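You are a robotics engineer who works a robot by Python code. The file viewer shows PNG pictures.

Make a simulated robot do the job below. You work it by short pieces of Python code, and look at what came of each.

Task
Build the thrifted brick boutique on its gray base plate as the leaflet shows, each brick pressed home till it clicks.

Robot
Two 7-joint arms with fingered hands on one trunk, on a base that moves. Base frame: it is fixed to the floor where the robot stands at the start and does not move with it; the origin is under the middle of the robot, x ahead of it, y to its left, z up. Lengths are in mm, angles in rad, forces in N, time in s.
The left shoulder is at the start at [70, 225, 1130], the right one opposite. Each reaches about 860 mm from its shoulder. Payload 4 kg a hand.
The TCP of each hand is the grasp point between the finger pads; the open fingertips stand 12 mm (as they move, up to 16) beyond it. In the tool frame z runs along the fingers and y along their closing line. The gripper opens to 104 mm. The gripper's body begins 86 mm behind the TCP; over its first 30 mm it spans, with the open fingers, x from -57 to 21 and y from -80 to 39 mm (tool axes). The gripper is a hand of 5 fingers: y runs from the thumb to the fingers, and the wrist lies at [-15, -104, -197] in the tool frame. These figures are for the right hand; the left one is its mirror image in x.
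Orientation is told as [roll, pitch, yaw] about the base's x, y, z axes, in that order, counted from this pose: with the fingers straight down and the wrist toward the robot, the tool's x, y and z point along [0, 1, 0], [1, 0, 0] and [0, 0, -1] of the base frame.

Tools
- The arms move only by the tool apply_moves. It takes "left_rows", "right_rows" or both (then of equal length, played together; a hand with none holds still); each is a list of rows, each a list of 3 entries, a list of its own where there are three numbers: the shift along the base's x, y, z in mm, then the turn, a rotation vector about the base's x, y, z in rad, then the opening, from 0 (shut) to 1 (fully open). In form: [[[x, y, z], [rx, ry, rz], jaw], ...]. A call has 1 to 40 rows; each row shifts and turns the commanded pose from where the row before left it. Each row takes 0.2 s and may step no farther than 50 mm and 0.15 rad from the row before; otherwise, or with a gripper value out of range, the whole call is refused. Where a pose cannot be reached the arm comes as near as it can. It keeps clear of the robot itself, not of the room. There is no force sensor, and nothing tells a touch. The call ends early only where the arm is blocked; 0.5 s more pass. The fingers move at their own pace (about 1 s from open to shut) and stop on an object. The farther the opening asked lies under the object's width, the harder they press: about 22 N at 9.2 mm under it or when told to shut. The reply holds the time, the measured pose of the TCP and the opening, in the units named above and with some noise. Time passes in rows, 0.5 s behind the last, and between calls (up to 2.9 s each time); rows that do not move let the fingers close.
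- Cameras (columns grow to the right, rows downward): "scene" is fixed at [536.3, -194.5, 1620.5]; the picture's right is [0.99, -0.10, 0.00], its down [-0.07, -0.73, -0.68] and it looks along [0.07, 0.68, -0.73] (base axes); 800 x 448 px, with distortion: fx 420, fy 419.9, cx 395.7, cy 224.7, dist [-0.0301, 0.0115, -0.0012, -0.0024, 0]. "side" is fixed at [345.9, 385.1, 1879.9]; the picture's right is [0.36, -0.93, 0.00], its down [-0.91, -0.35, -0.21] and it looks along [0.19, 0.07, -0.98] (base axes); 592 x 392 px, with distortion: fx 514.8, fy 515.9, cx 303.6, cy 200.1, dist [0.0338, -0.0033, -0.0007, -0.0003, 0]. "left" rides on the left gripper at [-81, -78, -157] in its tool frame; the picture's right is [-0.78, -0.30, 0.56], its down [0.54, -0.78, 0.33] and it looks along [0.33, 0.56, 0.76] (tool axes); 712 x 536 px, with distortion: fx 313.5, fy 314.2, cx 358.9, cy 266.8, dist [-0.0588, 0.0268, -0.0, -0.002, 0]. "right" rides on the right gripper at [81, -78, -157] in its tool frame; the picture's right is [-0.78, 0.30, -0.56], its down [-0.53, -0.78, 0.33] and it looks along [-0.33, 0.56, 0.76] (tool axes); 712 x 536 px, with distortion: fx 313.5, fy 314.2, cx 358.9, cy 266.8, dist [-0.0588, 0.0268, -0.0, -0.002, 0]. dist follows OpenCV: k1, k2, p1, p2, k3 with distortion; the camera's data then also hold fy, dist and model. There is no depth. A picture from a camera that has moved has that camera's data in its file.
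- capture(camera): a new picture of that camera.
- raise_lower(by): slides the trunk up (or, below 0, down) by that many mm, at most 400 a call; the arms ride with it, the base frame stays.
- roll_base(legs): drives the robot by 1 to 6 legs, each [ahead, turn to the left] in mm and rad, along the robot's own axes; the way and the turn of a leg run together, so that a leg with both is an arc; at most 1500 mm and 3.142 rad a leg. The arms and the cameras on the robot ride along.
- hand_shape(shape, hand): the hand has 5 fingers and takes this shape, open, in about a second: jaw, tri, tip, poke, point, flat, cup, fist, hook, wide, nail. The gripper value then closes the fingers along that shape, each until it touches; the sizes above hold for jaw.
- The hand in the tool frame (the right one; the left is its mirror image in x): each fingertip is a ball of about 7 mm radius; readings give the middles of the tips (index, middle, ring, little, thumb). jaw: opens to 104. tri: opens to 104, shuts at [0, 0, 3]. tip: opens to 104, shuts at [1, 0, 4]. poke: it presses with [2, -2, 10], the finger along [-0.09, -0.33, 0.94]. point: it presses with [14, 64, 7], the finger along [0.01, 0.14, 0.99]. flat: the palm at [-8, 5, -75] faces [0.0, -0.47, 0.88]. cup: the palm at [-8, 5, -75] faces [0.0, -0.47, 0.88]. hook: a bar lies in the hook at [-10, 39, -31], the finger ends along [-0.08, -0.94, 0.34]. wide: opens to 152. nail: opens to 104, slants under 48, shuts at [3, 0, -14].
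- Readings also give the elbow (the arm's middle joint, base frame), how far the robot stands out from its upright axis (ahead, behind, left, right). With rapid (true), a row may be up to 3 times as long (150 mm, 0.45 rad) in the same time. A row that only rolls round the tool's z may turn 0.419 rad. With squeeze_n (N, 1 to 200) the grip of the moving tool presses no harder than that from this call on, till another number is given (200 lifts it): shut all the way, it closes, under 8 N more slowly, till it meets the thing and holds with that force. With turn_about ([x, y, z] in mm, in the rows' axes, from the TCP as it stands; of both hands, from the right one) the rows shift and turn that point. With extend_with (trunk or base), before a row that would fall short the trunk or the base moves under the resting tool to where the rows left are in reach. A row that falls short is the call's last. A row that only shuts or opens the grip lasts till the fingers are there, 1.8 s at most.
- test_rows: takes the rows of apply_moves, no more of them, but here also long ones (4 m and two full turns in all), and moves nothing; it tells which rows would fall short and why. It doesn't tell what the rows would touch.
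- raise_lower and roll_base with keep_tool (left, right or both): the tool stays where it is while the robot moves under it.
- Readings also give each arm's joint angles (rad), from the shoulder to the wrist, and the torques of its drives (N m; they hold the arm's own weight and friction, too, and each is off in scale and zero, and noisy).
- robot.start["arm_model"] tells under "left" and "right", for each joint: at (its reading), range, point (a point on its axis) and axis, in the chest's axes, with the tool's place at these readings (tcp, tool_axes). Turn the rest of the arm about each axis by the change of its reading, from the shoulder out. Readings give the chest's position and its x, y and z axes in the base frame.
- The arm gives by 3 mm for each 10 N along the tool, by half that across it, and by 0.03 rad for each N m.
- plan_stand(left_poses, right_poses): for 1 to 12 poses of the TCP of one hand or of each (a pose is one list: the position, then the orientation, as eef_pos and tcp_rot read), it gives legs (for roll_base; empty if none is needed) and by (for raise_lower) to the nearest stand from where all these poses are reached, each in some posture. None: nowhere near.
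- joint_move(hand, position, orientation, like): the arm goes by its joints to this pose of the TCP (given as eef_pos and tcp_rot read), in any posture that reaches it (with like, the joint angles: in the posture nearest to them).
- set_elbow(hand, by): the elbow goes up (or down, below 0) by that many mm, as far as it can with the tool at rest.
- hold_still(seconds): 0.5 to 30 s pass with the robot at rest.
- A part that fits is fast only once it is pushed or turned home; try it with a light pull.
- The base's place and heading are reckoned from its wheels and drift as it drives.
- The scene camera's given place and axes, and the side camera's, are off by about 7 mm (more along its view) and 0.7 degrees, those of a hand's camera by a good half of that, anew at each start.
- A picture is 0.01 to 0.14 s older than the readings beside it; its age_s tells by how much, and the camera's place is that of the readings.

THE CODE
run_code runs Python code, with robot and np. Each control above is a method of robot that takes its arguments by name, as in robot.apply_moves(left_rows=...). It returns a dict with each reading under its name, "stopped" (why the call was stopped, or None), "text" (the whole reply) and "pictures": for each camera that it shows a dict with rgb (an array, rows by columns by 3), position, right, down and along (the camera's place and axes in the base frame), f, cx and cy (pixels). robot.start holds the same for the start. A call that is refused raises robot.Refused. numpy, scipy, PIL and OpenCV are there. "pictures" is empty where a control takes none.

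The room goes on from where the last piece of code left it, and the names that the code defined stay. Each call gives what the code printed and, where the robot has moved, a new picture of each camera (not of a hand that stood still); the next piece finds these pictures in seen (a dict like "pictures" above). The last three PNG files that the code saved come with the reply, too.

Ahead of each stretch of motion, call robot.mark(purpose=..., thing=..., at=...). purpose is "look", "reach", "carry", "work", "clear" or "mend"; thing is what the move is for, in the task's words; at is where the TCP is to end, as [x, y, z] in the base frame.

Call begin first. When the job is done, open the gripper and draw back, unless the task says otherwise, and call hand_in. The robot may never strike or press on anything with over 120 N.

Request:
begin()

```text
The code runs in /workdir/runs/start0.
t: 0.0
left_eef_pos: [332.2, 494.4, 1034.6]
left_tcp_rot: [0.0, 0.001, 0.001]
left_gripper_width: 103.6
left_shape: jaw
left_fingertips: [[-6.6, 58.0, 3.2], [11.7, 58.6, 4.7], [27.3, 60.4, 0.1], [42.5, 56.6, -18.8], [0.1, -59.6, 1.7]]
left_joint angles: [-0.668, 1.114, 1.367, 2.152, 1.492, -1.655, 0.131]
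left_joint torques: [1.96, 10.8, 5.42, 0.46, 0.02, 0.97, -0.05]
left_elbow: [-6.9, 530.9, 1026.0]
right_eef_pos: [433.4, 84.3, 1075.1]
right_tcp_rot: [0.0, 0.0, -0.001]
right_gripper_width: 103.4
right_shape: jaw
right_fingertips: [[5.4, 58.3, 3.4], [-11.2, 59.3, 3.9], [-27.4, 59.4, 0.2], [-43.5, 56.8, -19.0], [-0.1, -58.9, 2.4]]
right_joint angles: [1.934, 0.098, -1.44, 1.854, -1.817, 1.745, -1.426]
right_joint torques: [14.07, 1.76, 6.84, -2.73, -0.82, 0.04, -0.01]
right_elbow: [376.5, -236.2, 1251.9]
trunk travel left (down, up): [-625.0, 315.0]
robot x, y, heading: [1.0, -2.1, 0.001]
stands out: [509.0, 270.0, 592.0, 308.0]
chest position: [-0.5, -0.2, 1130.0]
chest axes: [[1.0, 0.0, -0.0001], [0.0, 1.0, -0.0002], [0.0001, 0.0002, 1.0]]
at 0 s; pictures: scene, right, left, side
```

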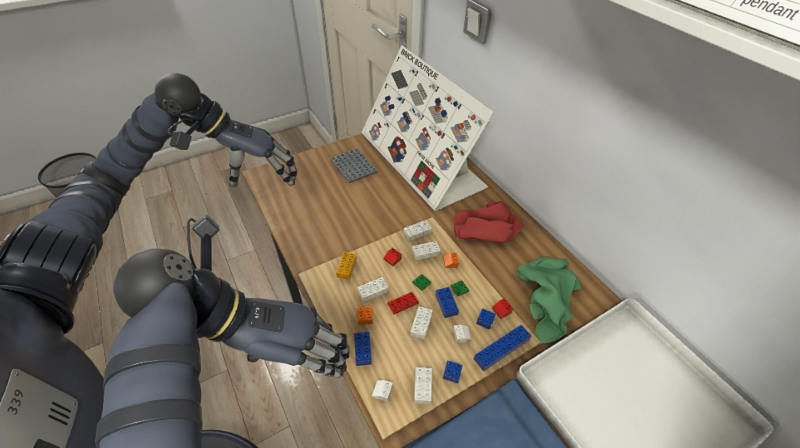

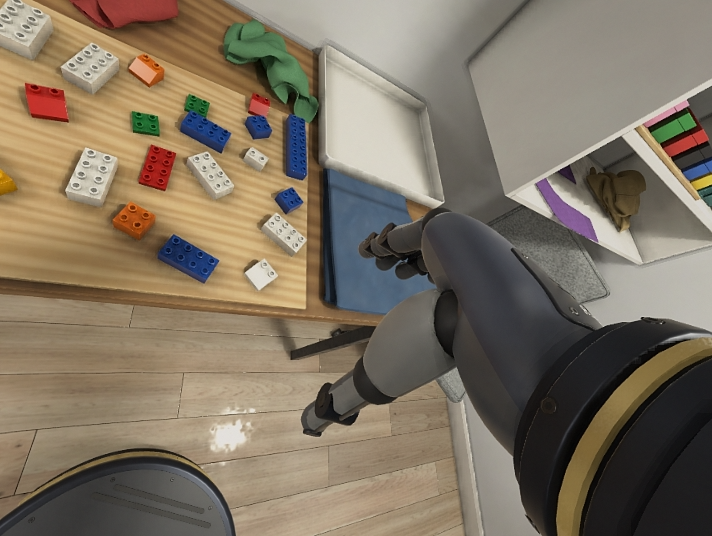

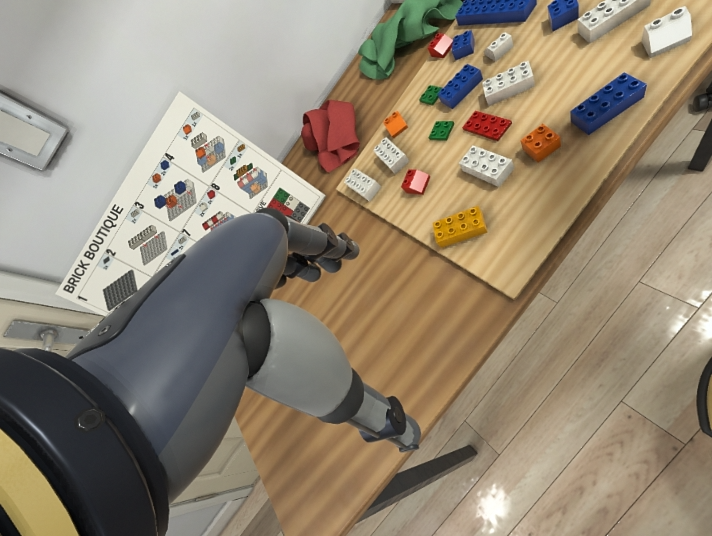

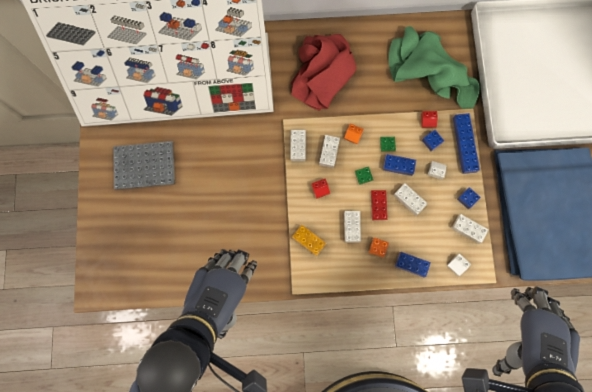

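```python
from PIL import Image
import cv2, os
print(os.getcwd())
st=robot.start
print(st.keys())
for k,p in st['pictures'].items():
    print(k,{kk:(v if kk!='rgb' else v.shape) for kk,v in p.items()})
def crop(p,box,s,name,interp=cv2.INTER_CUBIC):
    im=p['rgb'] if isinstance(p,dict) else p
    x0,y0,x1,y1=box
    c=cv2.resize(im[y0:y1,x0:x1],None,fx=s,fy=s,interpolation=interp)
    Image.fromarray(c).save(name)
P=st['pictures']
crop(P['scene'],(350,35,510,220),6,'a.png')
crop(P['side'],(20,0,290,130),5,'b.png')
crop(P['left'],(50,80,330,320),5,'c.png')
print(st['arm_model'])
```

```text
/workdir/runs/start0
dict_keys(['stopped', 'text', 't', 'left_eef_pos', 'left_tcp_rot', 'left_gripper_width', 'left_shape', 'left_fingertips', 'left_joint angles', 'left_joint torques', 'left_elbow', 'right_eef_pos', 'right_tcp_rot', 'right_gripper_width', 'right_shape', 'right_fingertips', 'right_joint angles', 'right_joint torques', 'right_elbow', 'trunk travel left (down, up)', 'robot x, y, heading', 'stands out', 'chest position', 'chest axes', 'pictures', 'arm_model'])
scene {'position': array([ 536.3, -194.5, 1620.5]), 'right': array([ 0.9948, -0.102 ,  0.    ]), 'down': array([-0.0747, -0.7283, -0.6812]), 'along': array([ 0.0695,  0.6776, -0.7321]), 'f': 420.0, 'cx': 395.7, 'cy': 224.7, 'fy': 419.9, 'dist': array([-0.0301,  0.0115, -0.0012, -0.0024,  0.    ]), 'model': 'radial', 'age_s': 0.109, 'rgb': (448, 800, 3)}
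right {'position': array([ 357. ,  165.3, 1233.3]), 'right': array([ 0.2953, -0.7765,  0.5568]), 'down': array([-0.7766, -0.5345, -0.3335]), 'along': array([ 0.5565, -0.3339, -0.7608]), 'f': 313.5, 'cx': 358.9, 'cy': 266.8, 'fy': 314.2, 'dist': array([-0.0588,  0.0268, -0.    , -0.002 ,  0.    ]), 'model': 'radial', 'age_s': 0.133, 'rgb': (536, 712, 3)}
left {'position': array([ 252.7,  412.2, 1190.9]), 'right': array([-0.2952, -0.7766, -0.5566]), 'down': array([-0.7771,  0.5342, -0.3329]), 'along': array([ 0.5559,  0.3342, -0.7611]), 'f': 313.5, 'cx': 358.9, 'cy': 266.8, 'fy': 314.2, 'dist': array([-0.0588,  0.0268, -0.    , -0.002 ,  0.    ]), 'model': 'radial', 'age_s': 0.12, 'rgb': (536, 712, 3)}
side {'position': array([ 345.9,  385.1, 1879.9]), 'right': array([ 0.3587, -0.9335,  0.    ]), 'down': array([-0.9131, -0.3509, -0.2077]), 'along': array([ 0.1939,  0.0745, -0.9782]), 'f': 514.8, 'cx': 303.6, 'cy': 200.1, 'fy': 515.9, 'dist': array([ 0.0338, -0.0033, -0.0007, -0.0003,  0.    ]), 'model': 'radial', 'age_s': 0.11, 'rgb': (392, 592, 3)}
{'left': {'at': [-0.66881, 1.11352, 1.36624, 2.15199, 1.49138, -1.65422, 0.13142], 'range': [[-1.15192, 2.96706], [-0.40143, 2.56563], [-2.56563, 2.56563], [0.03491, 2.51327], [-2.86234, 2.86234], [-2.00713, 2.00713], [-3.00197, 3.00197]], 'point': [[69.9, 154.7, 0.1], [69.9, 224.7, 0.1], [42.8, 313.6, -34.1], [-6.4, 529.5, -102.9], [70.0, 536.2, -36.9], [225.7, 508.5, 102.5], [258.9, 508.5, 58.6]], 'axis': [[0.0, -1.0, -0.0002], [0.7847, 0.0001, -0.6199], [0.2737, -0.8973, 0.3462], [0.6554, -0.0895, -0.75], [-0.7386, 0.1315, -0.6612], [-0.1053, -0.9913, -0.0794], [-0.602, -0.0001, 0.7985]], 'slides': [False, False, False, False, False, False, False], 'tcp': [330.2, 493.5, -94.7], 'tool_axes': [[0.0007, 1.0, 0.0006], [1.0, -0.0007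, 0.0002], [0.0002, 0.0006, -1.0]]}, 'right': {'at': [1.93313, 0.09704, -1.43937, 1.85337, -1.81654, 1.74446, -1.42506], 'range': [[-1.15192, 2.96706], [-0.40143, 2.56563], [-2.56563, 2.56563], [0.03491, 2.51327], [-2.86234, 2.86234], [-2.00713, 2.00713], [-3.00197, 3.00197]], 'point': [[69.9, -155.3, 0.0], [69.9, -225.3, 0.0], [162.0, -234.9, 35.0], [377.8, -237.5, 119.6], [374.3, -137.2, 132.5], [328.4, 68.2, 143.5], [361.5, 68.2, 99.6]], 'axis': [[0.0, -1.0, -0.0002], [0.3546, 0.0002, -0.935], [0.9306, -0.097, 0.3529], [-0.3634, -0.1307, 0.9224], [-0.2179, 0.9746, 0.0523], [-0.7902, -0.1447, -0.5956], [0.6019, 0.0001, -0.7986]], 'slides': [False, False, False, False, False, False, False], 'tcp': [432.9, 83.3, -53.8], 'tool_axes': [[0.0003, 1.0, 0.0004], [1.0, -0.0003, 0.0001], [0.0001, 0.0004, -1.0]]}}
at 0 s; pictures: a.png, b.png, c.png
```

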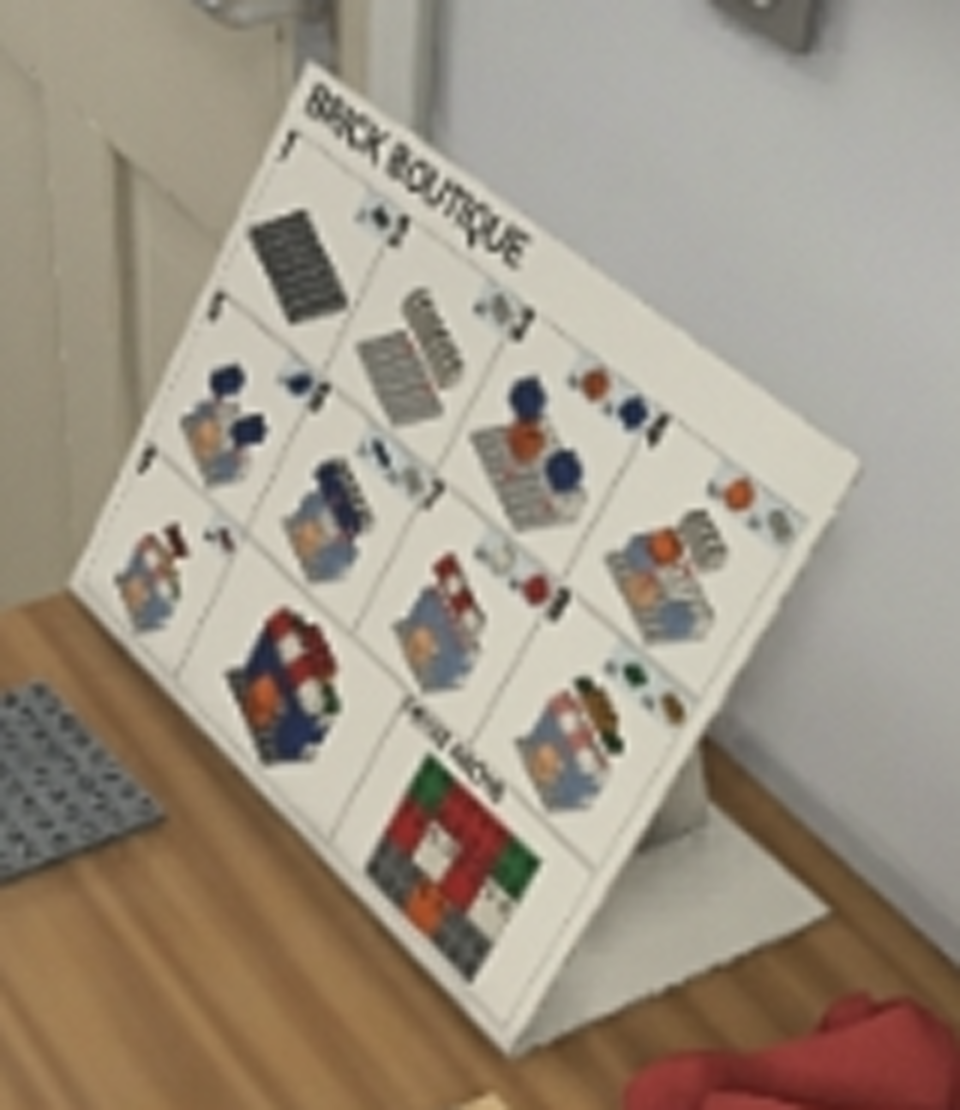

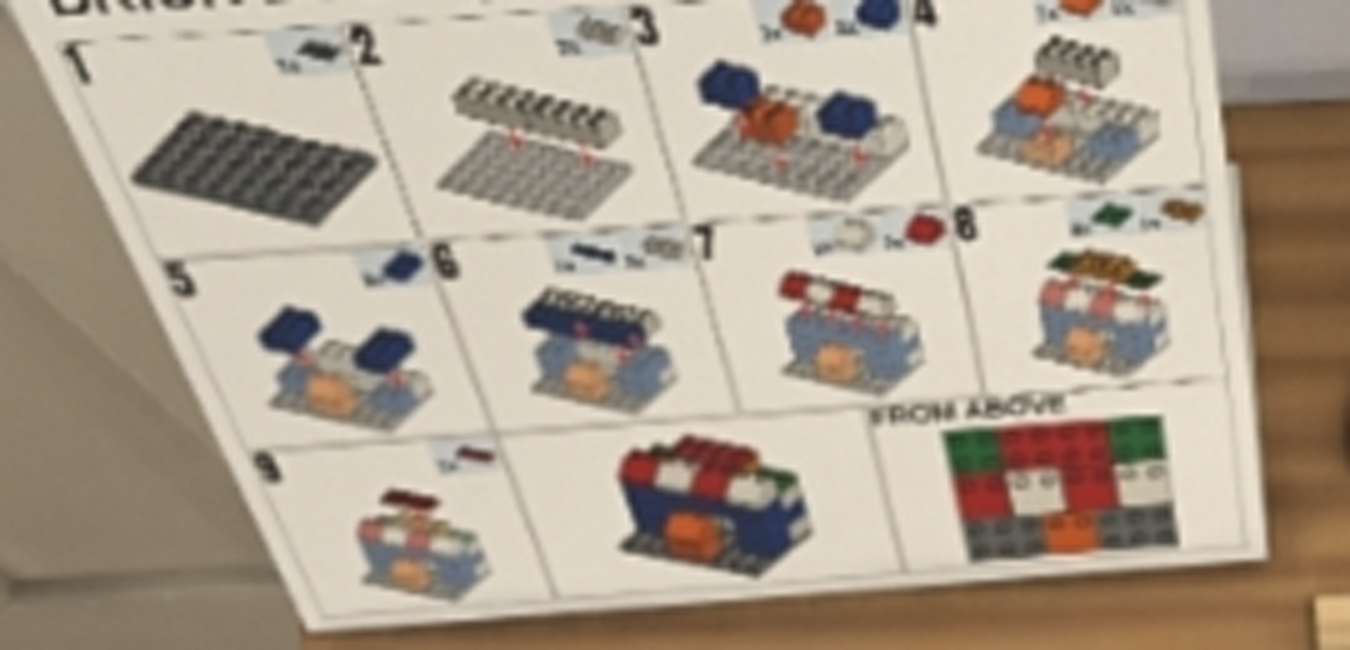

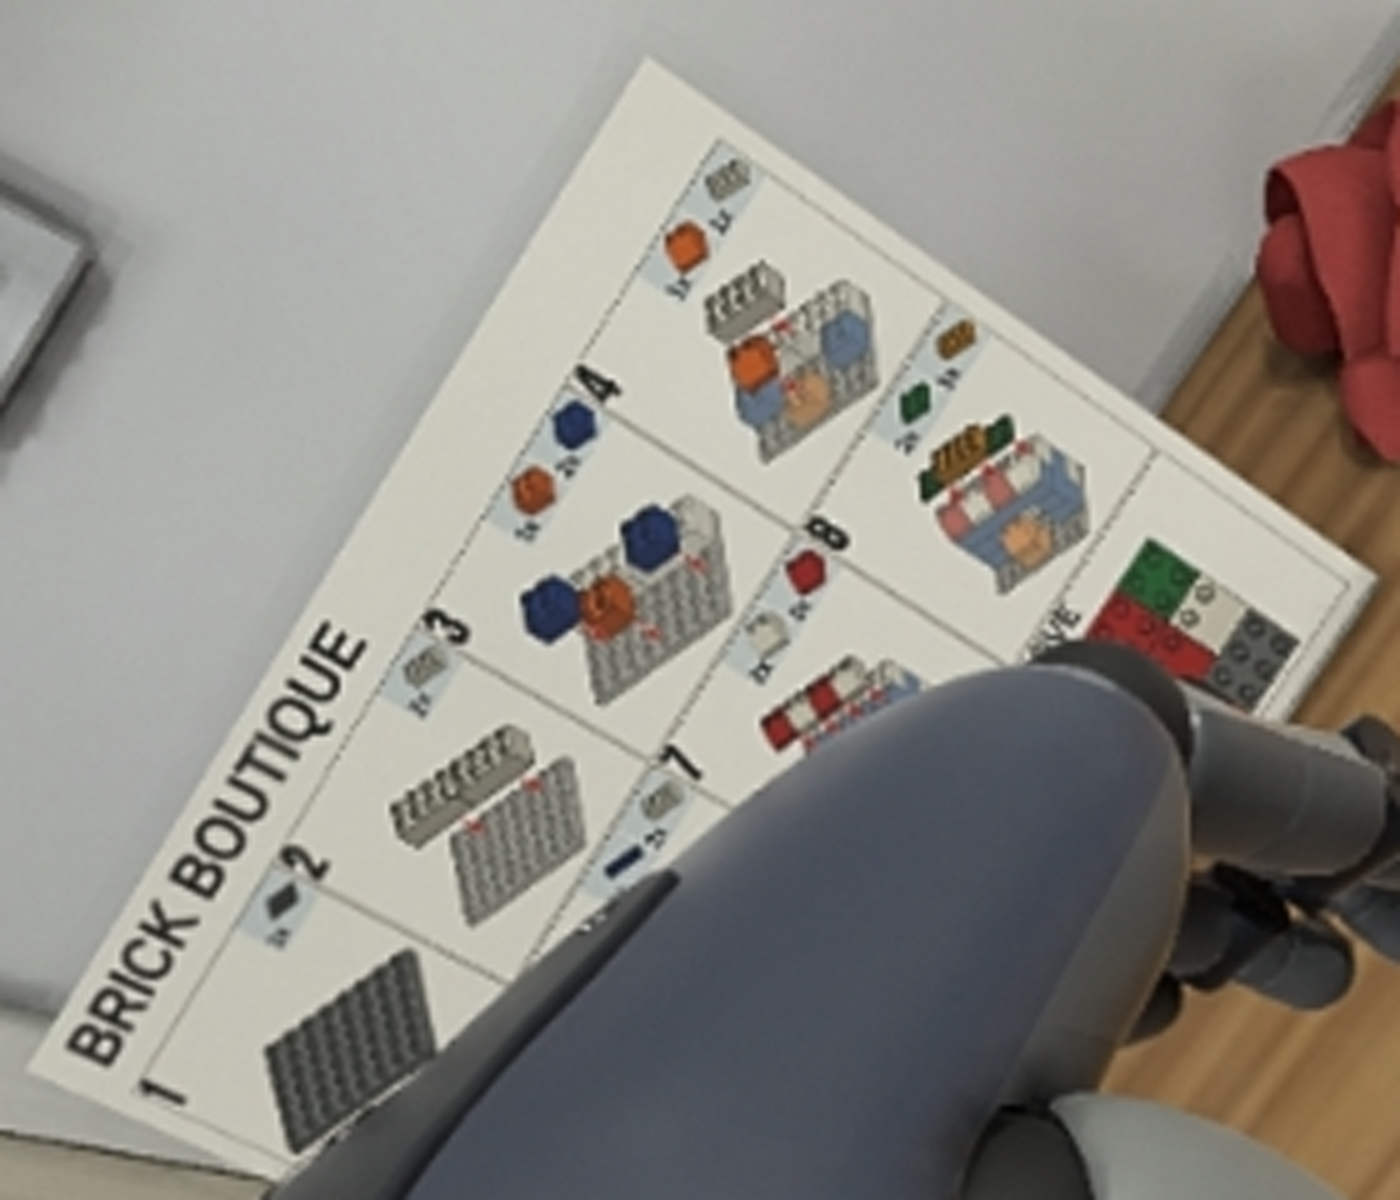

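```python
def avg(cam,n=8):
    acc=[];p=None
    for i in range(n):
        r=robot.capture(camera=cam)
        p=r['pictures'][cam]
        acc.append(p['rgb'].astype(np.float32))
    q=dict(p); q['rgb']=np.clip(np.mean(acc,0),0,255).astype(np.uint8); q['f32']=np.mean(acc,0)
    return q
A0={c:avg(c,8) for c in ['scene','side','left','right']}
print(robot.capture(camera='side')['text'])
crop(A0['side'],(275,100,505,300),5,'a.png',cv2.INTER_LANCZOS4)
crop(A0['scene'],(320,205,550,420),5,'b.png',cv2.INTER_LANCZOS4)
crop(A0['right'],(0,0,330,310),4,'c.png',cv2.INTER_LANCZOS4)
```

```text
taken
at 0 s; pictures: a.png, b.png, c.png
```

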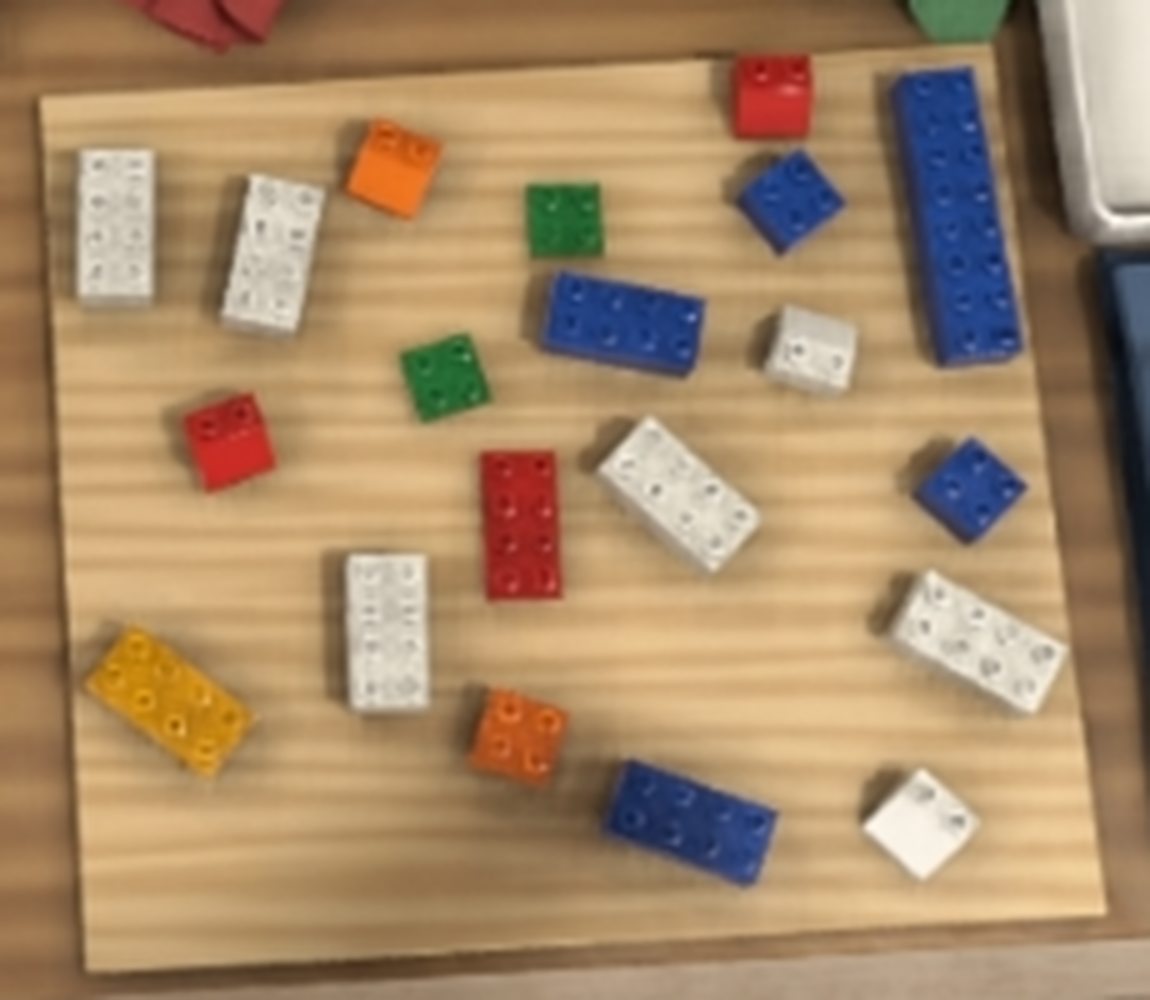

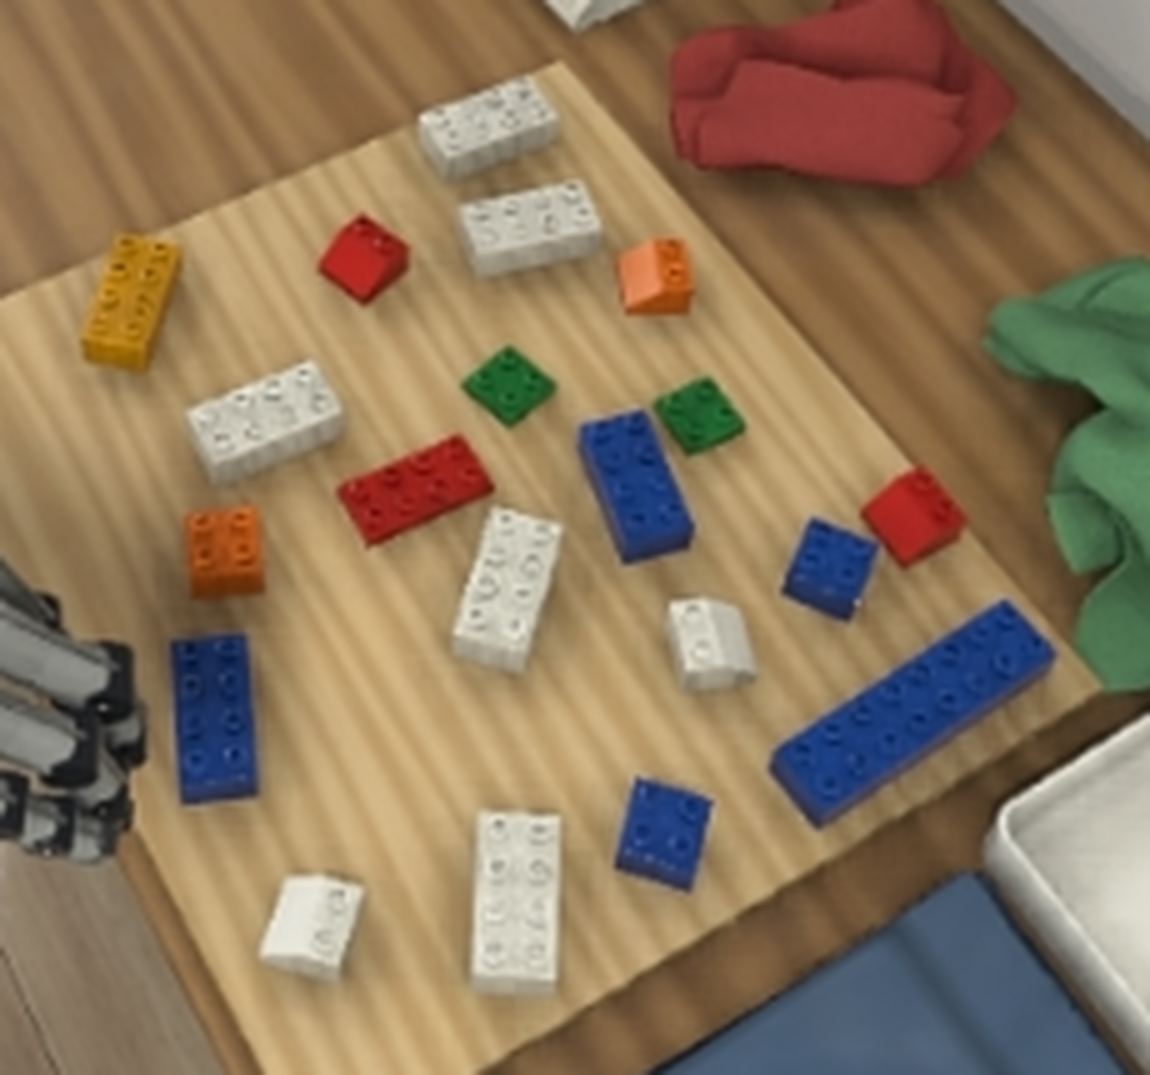

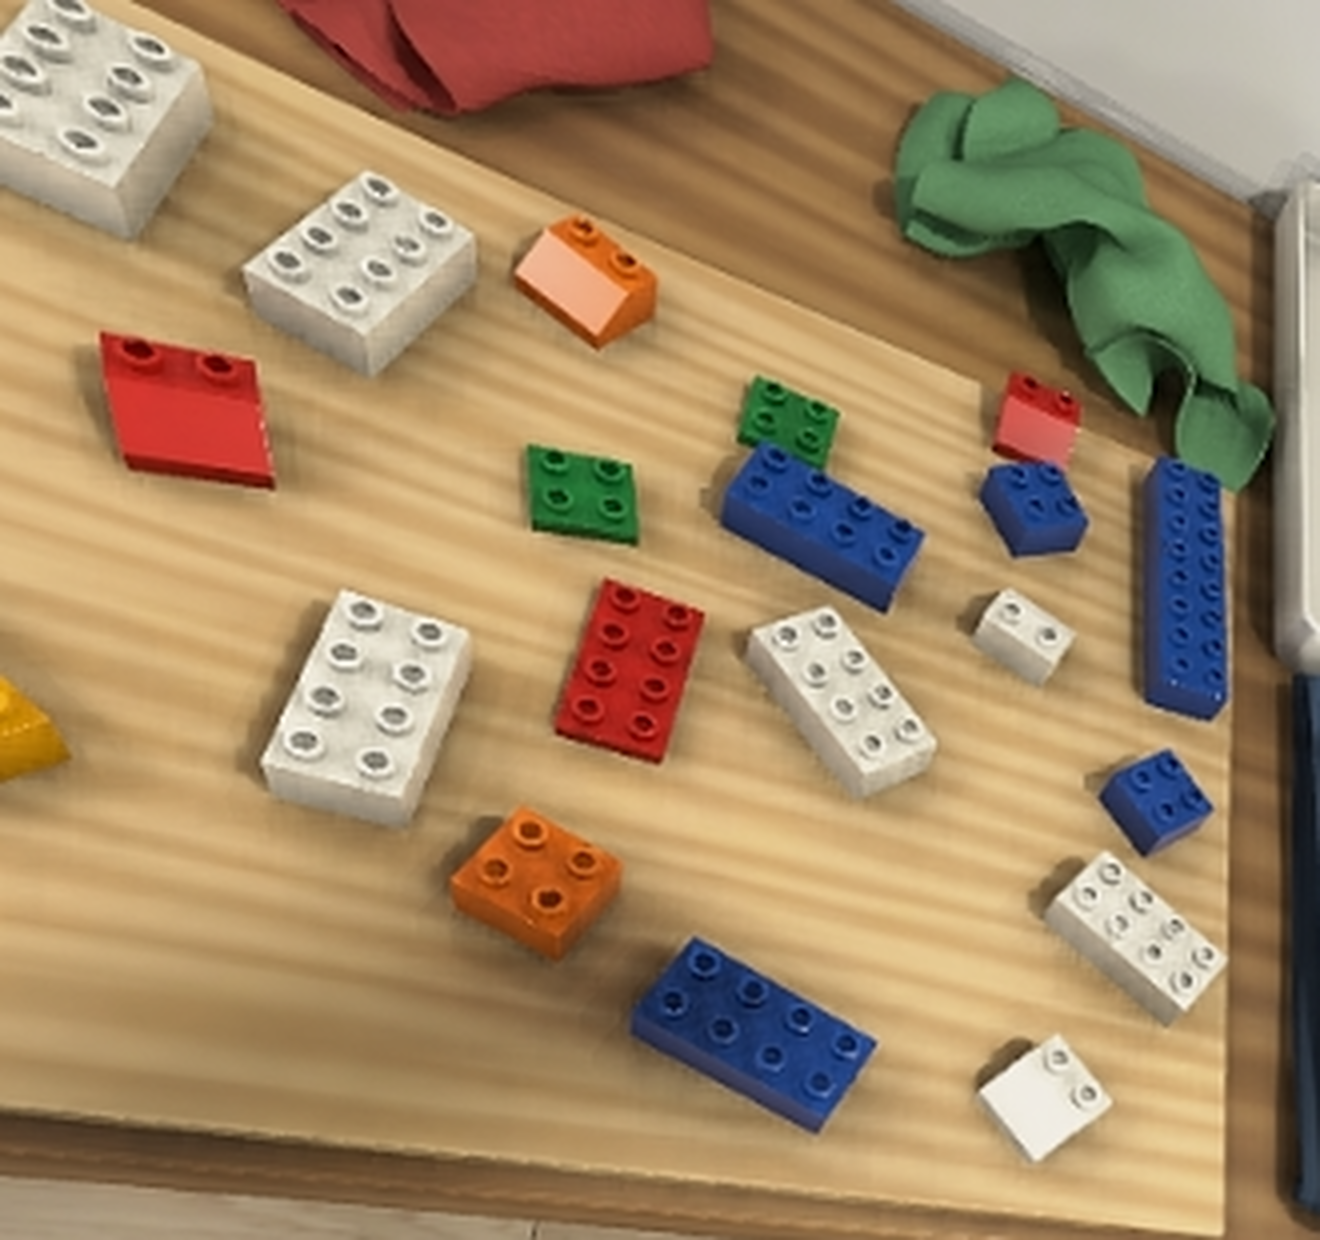

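```python
from scipy.spatial.transform import Rotation as Rot
from scipy.optimize import least_squares
np.set_printoptions(precision=2,suppress=True,linewidth=160)
class Cam:
    def __init__(s,p):
        s.C=np.array(p['position'],float)
        M=np.array([p['right'],p['down'],p['along']],float)
        u,_,vt=np.linalg.svd(M); s.R=u@vt   # world->cam
        s.fx=p['f']; s.fy=p.get('fy',p['f']); s.cx=p['cx']; s.cy=p['cy']; s.d=np.array(p['dist'],float)
        s.K=np.array([[s.fx,0,s.cx],[0,s.fy,s.cy],[0,0,1]])
    def moved(s,dC,dr):
        import copy
        c=copy.copy(s); c.C=s.C+dC; c.R=s.R@Rot.from_rotvec(dr).as_matrix().T; return c
    def proj(s,X):
        X=np.asarray(X,float); q=(X-s.C)@s.R.T
        x=q[...,0]/q[...,2]; y=q[...,1]/q[...,2]; r2=x*x+y*y
        k1,k2,p1,p2,k3=s.d
        f=1+k1*r2+k2*r2*r2+k3*r2**3
        xd=x*f+2*p1*x*y+p2*(r2+2*x*x); yd=y*f+p1*(r2+2*y*y)+2*p2*x*y
        return np.stack([s.fx*xd+s.cx,s.fy*yd+s.cy],-1)
    def ray(s,uv):
        uv=np.asarray(uv,float); sh=uv.shape[:-1]
        n=cv2.undistortPointsIter(uv.reshape(-1,1,2),s.K,s.d,None,None,(3,30,1e-9)).reshape(-1,2)
        d=np.c_[n,np.ones(len(n))]@s.R
        d/=np.linalg.norm(d,axis=1,keepdims=True)
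        return d.reshape(sh+(3,))
    def onz(s,uv,z):
        d=s.ray(uv); t=(z-s.C[2])/d[...,2]
        return s.C+d*t[...,None]
def tri(obs):
    A=np.zeros((3,3));b=np.zeros(3)
    for c,uv in obs:
        d=c.ray(np.array(uv,float)); M=np.eye(3)-np.outer(d,d); w=(c.fx/np.linalg.norm(c.C-np.array([500,300,850])))**2
        A+=w*M;b+=w*M@c.C
    X=np.linalg.solve(A,b)
    return X,[np.round(c.proj(X)-uv,1) for c,uv in obs]
C0={k:Cam(v) for k,v in A0.items()}
def cp(x,y,x0,y0,s): return (x0+(x+.5)/s-.5,y0+(y+.5)/s-.5)
# board corners
print(tri([(C0['side'],cp(40,97,275,100,5)),(C0['scene'],cp(560,62,320,205,5)),(C0['left'],(337,205))]))
print(tri([(C0['side'],cp(85,968,275,100,5)),(C0['scene'],(299,274)),(C0['left'],(514,298))]))
print(tri([(C0['side'],cp(1106,912,275,100,5)),(C0['scene'],(383,438)),(C0['right'],cp(1224,1234,0,0,4))]))
print(tri([(C0['side'],cp(992,45,275,100,5)),(C0['scene'],cp(1105,690,320,205,5))]))
# leaflet corners
print('leaf BR',tri([(C0['side'],cp(1267,555,20,0,5)),(C0['scene'],cp(512,1052,350,35,6)),(C0['left'],cp(1375,578,50,80,5))]))
print('leaf BL',tri([(C0['side'],cp(310,630,20,0,5)),(C0['scene'],cp(70,585,350,35,6))]))
print('leaf TL',tri([(C0['scene'],cp(310,62,350,35,6)),(C0['left'],cp(28,1068,50,80,5))]))
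print('leaf TR',tri([(C0['scene'],cp(860,460,350,35,6)),(C0['left'],cp(648,57,50,80,5))]))
crop(A0['side'],(100,130,190,200),12,'a.png',cv2.INTER_LANCZOS4)
crop(A0['scene'],(320,138,390,192),14,'b.png',cv2.INTER_LANCZOS4)
crop(A0['left'],(330,0,712,260),3.5,'c.png',cv2.INTER_LANCZOS4)
```

```text
(array([715.55, 589.1 , 780.13]), [array([-4.6,  0.8]), array([-0.3,  3.5]), array([-0.7, -2.2])])
(array([367.97, 414.14, 816.17]), [array([2.5, 0.9]), array([-0.7,  0.3]), array([-2.6,  0.8])])
(array([541.05,  38.53, 816.57]), [array([ 1.3, -1. ]), array([ 1.8, -2.9]), array([-0.4,  2. ])])
(array([886.19, 191.21, 802.12]), [array([-0.1,  0.2]), array([ 0.3, -0.1])])
leaf BR (array([723.93, 597.87, 807.74]), [array([ 2., -0.]), array([-0.4,  1.1]), array([-1.3,  0.7])])
leaf BL (array([539.96, 973.59, 816.81]), [array([ 0.1, -1. ]), array([-0.7,  0.3])])
leaf TL (array([ 683.41, 1048.95, 1062.47]), [array([0.7, 1.8]), array([-1.7,  0.4])])
leaf TR (array([ 860.57,  662.82, 1065.87]), [array([0.1, 1.2]), array([-0.8, -0.1])])
at 0 s; pictures: a.png, b.png, c.png
```

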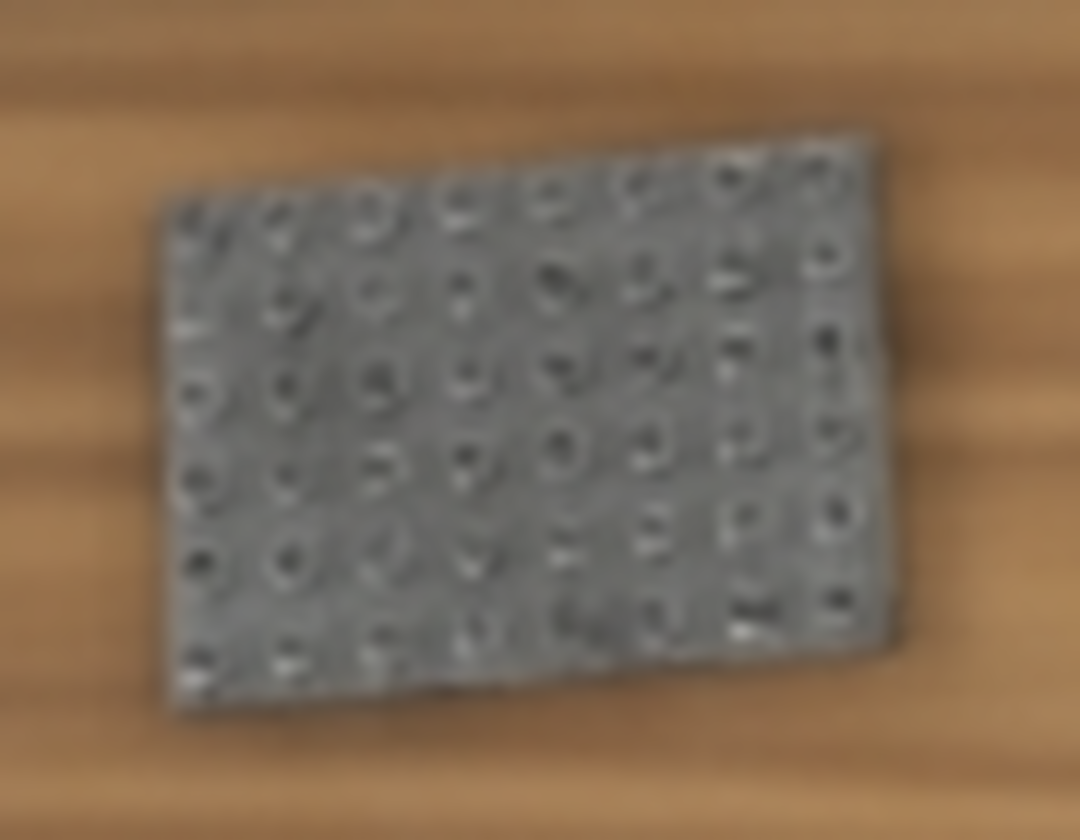

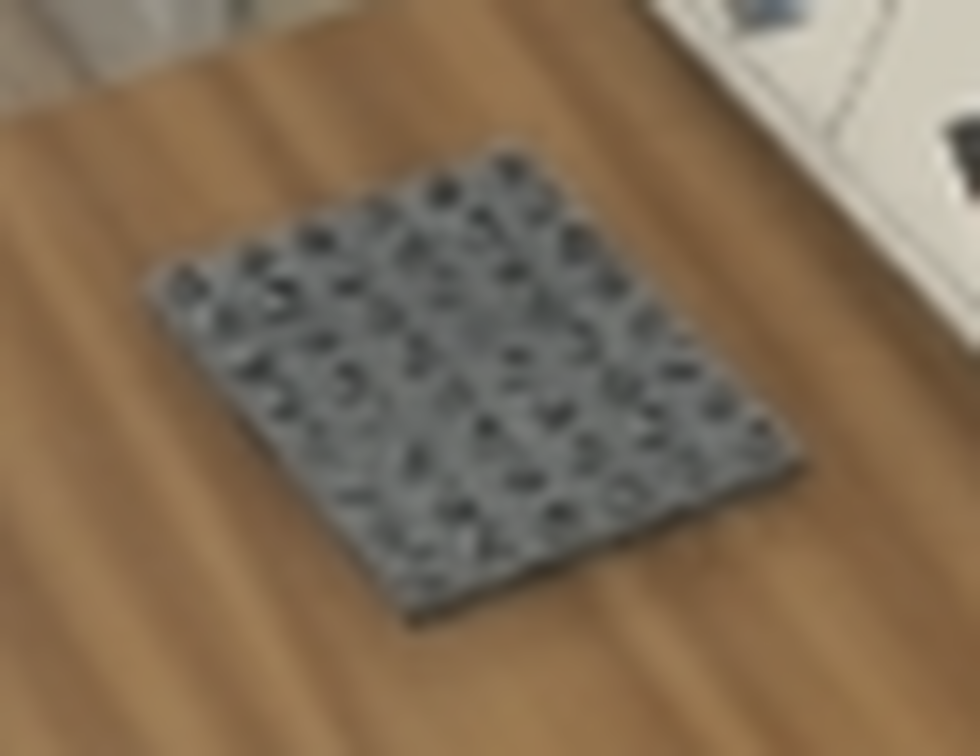

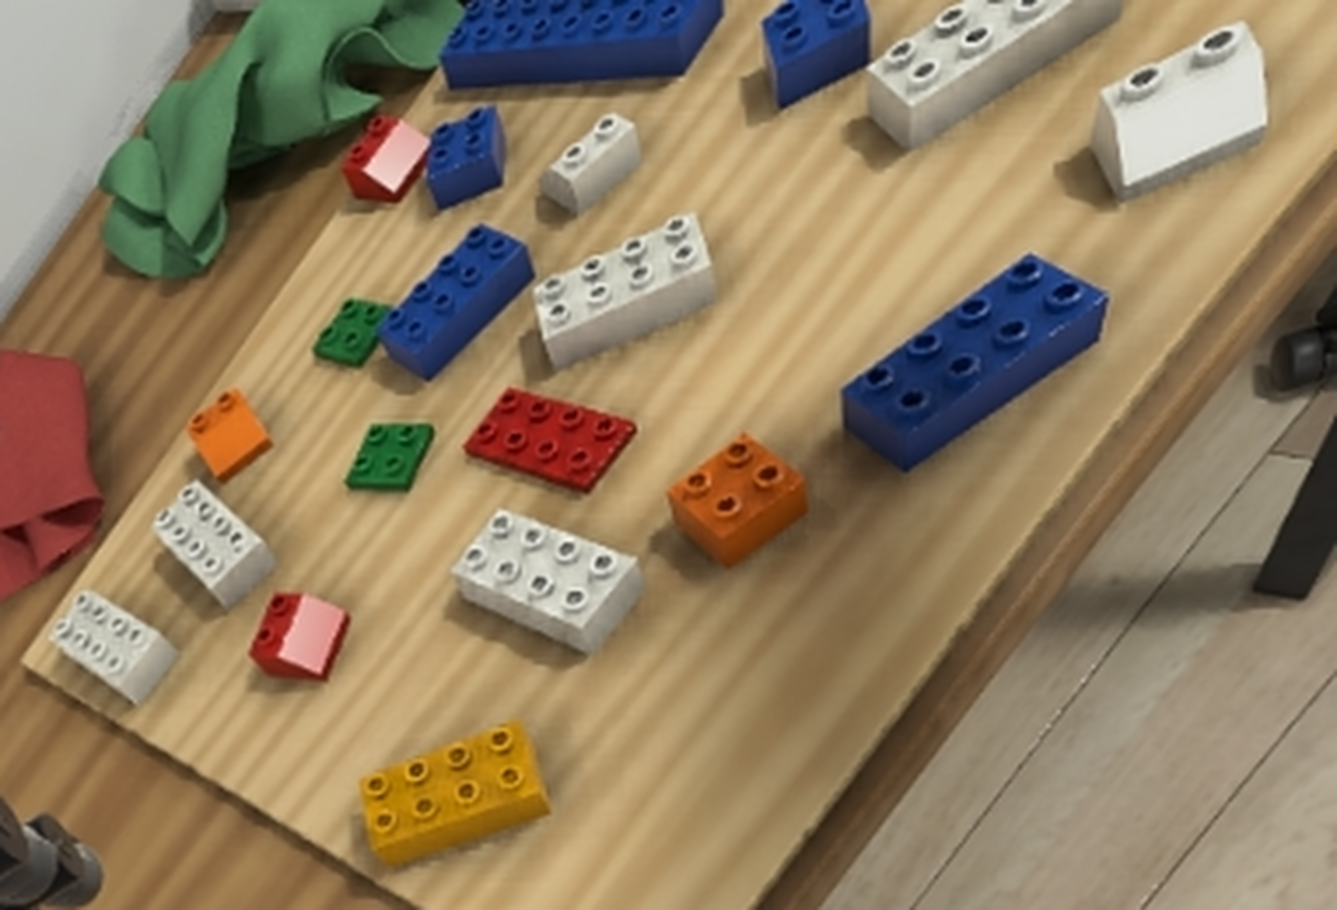

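```python
# manual picks
R_=lambda x,y:cp(x,y,0,0,4); L_=lambda x,y:cp(x,y,330,0,3.5); S_=lambda x,y:cp(x,y,275,100,5); N_=lambda x,y:cp(x,y,320,205,5)
# name: (nx,ny,kind,colour)
BR={'W1':(4,2,'b'),'W2':(4,2,'b'),'W3':(4,2,'b'),'W4':(4,2,'b'),'W5':(4,2,'b'),'B4a':(4,2,'b'),'B4b':(4,2,'b'),'B8':(8,2,'b'),'B2a':(2,2,'b'),'B2b':(2,2,'b'),'O2':(2,2,'b'),'Y':(4,2,'b'),
    'OS':(2,2,'s'),'RSa':(2,2,'s'),'RSb':(2,2,'s'),'WSa':(2,2,'s'),'WSb':(2,2,'s'),'Ga':(2,2,'p'),'Gb':(2,2,'p'),'RP':(4,2,'p'),'BASE':(8,6,'base')}
picks={
'W1':{'side':[(98,163),(136,163),(98,202),(136,202),(97,236),(136,236),(97,272),(135,272)],'right':[(150,47),(128,76),(106,107),(83,142),(45,37),(22,70)]},
'W2':{'right':[(378,187),(349,211),(318,236),(288,262),(435,220),(408,244),(378,270),(348,296)],'side':[(268,195),(305,198),(261,228),(297,233),(246,299),(283,302)]},
'W3':{'right':[(364,611),(344,653),(324,698),(303,742),(428,632),(412,674),(395,717),(375,763)],'left':[(501,524),(533,537),(567,550),(603,563),(475,557),(506,569),(540,583),(575,597)],'side':[(368,571),(408,571),(370,609),(408,609),(371,647),(409,647),(371,688),(409,686)]},
'W4':{'right':[(787,635),(816,671),(844,707),(873,744),(827,623),(854,658),(882,694),(910,728)],'left':[(553,287),(593,267),(634,246),(677,226),(558,313),(599,293),(641,273),(684,252)],'side':[(651,438),(626,465),(656,489),(711,489),(686,517),(739,514),(716,541)],'scene':[(504,520),(540,530),(478,615),(516,624)]},
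'W5':{'right':[(1110,871),(1141,900),(1172,928),(1203,956),(1088,894),(1119,923),(1153,952),(1184,980)],'side':[(938,593),(922,625),(976,613),(1042,653),(989,666),(1025,685)],'scene':[(498,828),(540,830),(497,868),(539,870),(494,953),(536,955)],'left':[(902,52),(924,70),(951,18),(976,36)]},
'B4a':{'right':[(705,962),(752,989),(800,1017),(846,1044),(674,1000),(723,1028),(771,1056),(819,1083)],'left':[(877,376),(924,343),(974,308),(1026,271),(913,398),(962,365),(1013,329),(1066,292)],'side':[(632,817),(646,781),(685,794),(672,830),(711,844),(760,821),(749,857)],'scene':[(190,648),(227,646),(191,683),(229,681),(195,756),(234,753)]},
'B4b':{'right':[(775,457),(758,483),(818,482),(801,508),(861,505),(845,530),(903,528),(887,553)],'left':[(395,320),(414,328),(421,291),(442,299),(449,264),(470,272),(478,235),(498,242)],'side':[(577,287),(572,322),(690,312),(684,347)]},
'B8':{'right':[(1176,468),(1209,481),(1181,663),(1214,678)],'side':[(925,87),(962,83),(968,343),(1006,340),(957,264),(994,260)],'scene':[(803,757),(827,782),(1001,618),(1026,643)]},
'B2a':{'right':[(1142,777),(1168,764),(1166,809),(1193,795)],'side':[(976,460),(952,487),(1003,485),(979,513)],'scene':[(652,793),(690,801),(643,829),(681,837)]},
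'B2b':{'right':[(1022,473),(1051,471),(1037,503),(1067,500)],'side':[(800,171),(771,193),(826,197),(797,219)],'left':[(444,131),(479,115),(446,160),(481,146)]},
'O2':{'right':[(530,831),(582,861),(495,870),(548,899)],'left':[(738,451),(767,472),(697,482),(727,504)],'side':[(509,708),(548,719),(499,746),(537,758)],'scene':[(204,521),(241,518),(205,553),(243,550)]},
'Y':{'left':[(376,784),(417,769),(458,754),(501,738),(384,820),(425,806),(468,791),(511,776)],'side':[(136,646),(114,674),(144,699),(175,724),(228,718),(205,749)],'scene':[(128,243),(161,248),(119,268),(102,324),(135,329)]},
'OS':{'right':[(582,228),(624,260)],'left':[(226,399),(198,420)],'side':[(387,135),(421,149)]},
'RSa':{'right':[(141,350),(215,365)],'left':[(280,603),(268,637)],'side':[(208,425),(243,412)]},
'RSb':{'right':[(1030,384),(1064,399)],'side':[(760,70),(797,68)],'left':[(381,126),(361,158)]},
'WSa':{'right':[(1011,609),(1048,634)],'left':[(574,152),(608,125)],'side':[(797,350),(835,360)],'scene':[(694,616),(701,650)]},
'WSb':{'right':[(1057,1057),(1087,1094)],'left':[(1142,77),(1219,41)],'side':[(924,792),(956,821)],'scene':[(337,900),(324,938)]},
'Ga':{'right':[(555,459),(609,468),(557,497),(612,506)],'left':[(378,432),(408,432),(363,462),(394,463)],'side':[(423,365),(461,351),(436,402),(473,389)]},
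'Gb':{'right':[(772,391),(816,408),(764,420),(808,437)],'side':[(547,201),(584,199),(549,237),(586,236)]},
'RP':{'right':[(624,596),(678,614),(612,632),(666,650),(600,670),(655,686),(588,708),(644,724)],'left':[(508,399),(539,407),(571,417),(604,426),(486,431),(515,439),(547,449),(580,459)],'side':[(503,467),(540,465),(506,504),(545,503),(509,582),(548,581)]},
}
conv={'right':R_,'left':L_,'side':S_,'scene':N_}
picks={b:{c:np.array([conv[c](*p) for p in l]) for c,l in d.items()} for b,d in picks.items()}
picks['BASE']={'side':np.array([cp(x,y,100,130,12) for x,y in [(192,222),(460,201),(730,178),(820,168),(198,562),(288,560),(200,660),(836,600),(836,512),(826,342),(562,447),(196,392)]]),
 'scene':np.array([cp(x,y,320,138,14) for x,y in [(186,285),(316,238),(443,190),(510,166),(760,428),(425,585),(562,515),(678,368)]])}
def studs(nx,ny,kind):
    xs=(np.arange(nx)-(nx-1)/2)*16; ys=(np.arange(ny)-(ny-1)/2)*16
    if kind=='s': ys=ys[1:]
    return np.array([[x,y] for x in xs for y in ys])
def rz(a): 
    c,s=np.cos(a),np.sin(a); return np.array([[c,-s,0],[s,c,0],[0,0,1]])
# init: per camera association by fitting on plane
init={}
def fit_plane(P,S):
    best=None
    for a in np.radians(np.arange(0,360,2)):
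        Sr=S@rz(a)[:2,:2].T
        for k in range(len(S)):
            t=P[0]-Sr[k]
            for it in range(2):
                D=np.linalg.norm(P[:,None]-(Sr+t)[None],axis=2); j=D.argmin(1); t=(P-Sr[j]).mean(0)
            e=np.sum((P-Sr[j]-t)**2)+100*(len(j)-len(set(j)))
            if best is None or e<best[0]: best=(e,t,a,j)
    return best
zs={'b':838,'s':838,'p':825,'base':815}
for b,d in picks.items():
    S=studs(*BR[b]); out=[]
    for c,uv in d.items():
        P=C0[c].onz(uv,zs[BR[b][2]])[:,:2]
        e,t,a,j=fit_plane(P,S); out.append((c,np.round(t,0),round(np.degrees(a)),round(e)))
    print(b,out)
```

```text
W1 [('side', array([663., 520.]), 20, 3), ('right', array([664., 504.]), 22, 4)]
W2 [('right', array([675., 440.]), 10, 4), ('side', array([674., 452.]), 10, 6)]
W3 [('right', array([544., 342.]), 22, 3), ('left', array([539., 346.]), 22, 2), ('side', array([539., 352.]), 22, 2)]
W4 [('right', array([640., 252.]), 68, 6), ('left', array([637., 252.]), 68, 2), ('side', array([637., 259.]), 68, 2), ('scene', array([637., 254.]), 68, 2)]
W5 [('right', array([625., 122.]), 260, 13), ('side', array([622., 125.]), 260, 3), ('scene', array([621., 118.]), 80, 1), ('left', array([628., 149.]), 260, 1)]
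B4a [('right', array([517., 206.]), 90, 5), ('left', array([511., 205.]), 90, 1), ('side', array([511., 210.]), 92, 2), ('scene', array([509., 208.]), 90, 2)]
B4b [('right', array([700., 296.]), 100, 8), ('left', array([700., 297.]), 102, 17), ('side', array([700., 303.]), 98, 1)]
B8 [('right', array([793., 182.]), 28, 25), ('side', array([794., 186.]), 206, 10), ('scene', array([793., 179.]), 28, 14)]
B2a [('right', array([685., 143.]), 68, 2), ('side', array([682., 146.]), 66, 2), ('scene', array([683., 141.]), 68, 3)]
B2b [('right', array([776., 248.]), 56, 7), ('side', array([776., 254.]), 60, 1), ('left', array([774., 247.]), 60, 33)]
O2 [('right', array([524., 280.]), 2, 1), ('left', array([519., 281.]), 4, 1), ('side', array([518., 287.]), 4, 0), ('scene', array([518., 284.]), 90, 0)]
Y [('left', array([481., 419.]), 72, 1), ('side', array([481., 426.]), 72, 2), ('scene', array([482., 424.]), 74, 2)]
OS [('right', array([745., 406.]), 90, 0), ('left', array([746., 410.]), 84, 0), ('side', array([746., 417.]), 88, 0)]
RSa [('right', array([608., 439.]), 130, 2), ('left', array([602., 445.]), 136, 0), ('side', array([604., 451.]), 132, 0)]
RSb [('right', array([831., 276.]), 114, 1), ('side', array([833., 283.]), 114, 0), ('left', array([829., 277.]), 120, 6)]
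WSa [('right', array([720., 220.]), 94, 0), ('left', array([720., 218.]), 88, 0), ('side', array([720., 226.]), 96, 0), ('scene', array([718., 217.]), 90, 0)]
WSb [('right', array([564., 115.]), 68, 0), ('left', array([559., 111.]), 66, 0), ('side', array([558., 118.]), 68, 0), ('scene', array([557., 111.]), 66, 0)]
Ga [('right', array([655., 356.]), 38, 1), ('left', array([653., 359.]), 38, 0), ('side', array([652., 365.]), 40, 3)]
Gb [('right', array([737., 333.]), 24, 1), ('side', array([736., 341.]), 22, 0)]
RP [('right', array([608., 307.]), 22, 4), ('left', array([604., 309.]), 22, 2), ('side', array([604., 314.]), 22, 3)]
BASE [('side', array([507., 817.]), 116, 4), ('scene', array([510., 817.]), 116, 52)]
at 0 s; pictures: none, as the robot has not moved
```

```python
pose0={'W1':(663,512,21),'W2':(675,446,10),'W3':(540,346,22),'W4':(638,253,68),'W5':(622,122,80),'B4a':(512,207,91),'B4b':(700,298,100),'B8':(793,182,27),'B2a':(683,143,68),'B2b':(776,250,59),'O2':(520,283,3),'Y':(481,423,72),
'OS':(730,411,-92),'RSa':(592,434,-48),'RSb':(817,272,-66),'WSa':(720,220,93),'WSb':(545,120,-113),'Ga':(653,360,39),'Gb':(737,337,23),'RP':(605,310,22),'BASE':(508,817,-64)}
names=list(pose0); cams=['left','right','side','scene']
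assoc={}
for b,d in picks.items():
    S=studs(*BR[b]); x,y,a=pose0[b]; W=S@rz(np.radians(a))[:2,:2].T+[x,y]
    for c,uv in d.items():
        if (b,c)==('W5','left'): continue
        P=C0[c].onz(uv,zs[BR[b][2]])[:,:2]
        off={'side':np.array([0,6]),'right':np.array([2,-3]),'left':np.zeros(2),'scene':np.zeros(2)}[c]
        j=np.linalg.norm((P-off)[:,None]-W[None],axis=2).argmin(1)
        assoc[b,c]=(j,uv)
def unpack(v):
    cc={c:C0[c].moved(v[6*i:6*i+3],v[6*i+3:6*i+6]*1e-3) for i,c in enumerate(cams)}
    g=v[24:28]; pp={b:v[28+3*i:31+3*i] for i,b in enumerate(names)}
    return cc,g,pp
def res(v):
    cc,g,pp=unpack(v); r=[]
    for (b,c),(j,uv) in assoc.items():
        S=studs(*BR[b])*g[3]/16; x,y,a=pp[b]; W=S[j]@rz(np.radians(a))[:2,:2].T+[x,y]
        z={'b':g[0],'s':g[0],'p':g[1],'base':g[2]}[BR[b][2]]
        r.append(((cc[c].proj(np.c_[W,np.full(len(W),z)])-uv)/0.4).ravel())
    for i,c in enumerate(cams):
        s=0.55 if i<2 else 1
        r.append(v[6*i:6*i+3]/(4.5*s)); r.append(v[6*i+3:6*i+6]/(7*s))
    return np.concatenate(r)
v0=np.r_[np.zeros(24),838,825,815,16,np.array([pose0[b] for b in names],float).ravel()]
sol=least_squares(res,v0,loss='soft_l1')
cc,g,pp=unpack(sol.x); print(g, np.std(sol.fun)*0.4); print(sol.x[:24].reshape(4,6))
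for b in names: print(b,pp[b])
```

```text
[830.65 818.3  806.74  16.04] 0.32718843026953515
[[  2.24   1.42  -2.26   4.49   0.53   0.68]
 [ -4.83  -2.97  10.3    2.59   5.97  -0.27]
 [  1.94   1.96  -0.5   -5.24  -2.41  -0.78]
 [  0.     0.41  -2.16  -4.36 -11.4    5.99]]
W1 [669.58 516.54  20.93]
W2 [681.22 449.08   9.29]
W3 [545.24 348.14  21.05]
W4 [643.96 253.48  68.25]
W5 [628.27 118.51  80.08]
B4a [515.99 206.    90.63]
B4b [706.97 299.12  99.82]
B8 [802.29 180.81  27.28]
B2a [690.07 140.37  67.07]
B2b [783.76 248.84  58.91]
O2 [523.86 282.61   2.6 ]
Y [486.47 421.98  72.91]
OS [737.38 414.16 -92.71]
RSa [598.23 437.62 -47.14]
RSb [826.61 271.18 -65.7 ]
WSa [726.68 219.61  91.2 ]
WSb [ 549.64  117.51 -113.22]
Ga [659.11 361.69  37.71]
Gb [743.19 337.15  22.81]
RP [610.02 310.46  21.83]
BASE [513.03 815.26 -63.63]
at 0 s; pictures: none, as the robot has not moved
```

```python
LF=[tri([(cc['scene'],cp(310,62,350,35,6)),(cc['left'],cp(28,1068,50,80,5))]),
tri([(cc['scene'],cp(860,460,350,35,6)),(cc['left'],cp(648,57,50,80,5))]),
tri([(cc['side'],cp(1267,555,20,0,5)),(cc['scene'],cp(512,1052,350,35,6)),(cc['left'],cp(1375,578,50,80,5))]),
tri([(cc['side'],cp(310,630,20,0,5)),(cc['scene'],cp(70,585,350,35,6))])]
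for l in LF: print(l)
LF=np.array([l[0] for l in LF])
def rect(cam,img,box=(0,0,1,1),W=1500):
    u0,v0,u1,v1=box
    w=np.linalg.norm(LF[1]-LF[0])*(u1-u0); h=np.linalg.norm(LF[3]-LF[0])*(v1-v0); H=int(W*h/w)
    U,V=np.meshgrid(np.linspace(u0,u1,W),np.linspace(v0,v1,H))
    X=((1-U)*(1-V))[...,None]*LF[0]+(U*(1-V))[...,None]*LF[1]+(U*V)[...,None]*LF[2]+((1-U)*V)[...,None]*LF[3]
    m=cam.proj(X).astype(np.float32)
    return cv2.remap(img,m[...,0],m[...,1],cv2.INTER_LANCZOS4)
def save(im,n): Image.fromarray(np.clip(im,0,255).astype(np.uint8)).save(n)
save(rect(cc['side'],A0['side']['f32']),'a.png');save(rect(cc['scene'],A0['scene']['f32']),'b.png');save(rect(cc['left'],A0['left']['f32']),'c.png')
```

```text
(array([ 680.04, 1042.17, 1063.16]), [array([0.2, 0.5]), array([-0.5,  0.1])])
(array([ 862.1 ,  664.7 , 1064.05]), [array([0. , 0.6]), array([-0.4, -0.1])])
(array([729.24, 599.73, 802.86]), [array([-0.2, -0.4]), array([-0.4,  0.4]), array([-0. , -0.1])])
(array([543.98, 971.42, 809.79]), [array([ 0. , -0.3]), array([-0.2,  0.1])])
at 0 s; pictures: a.png, b.png, c.png
```

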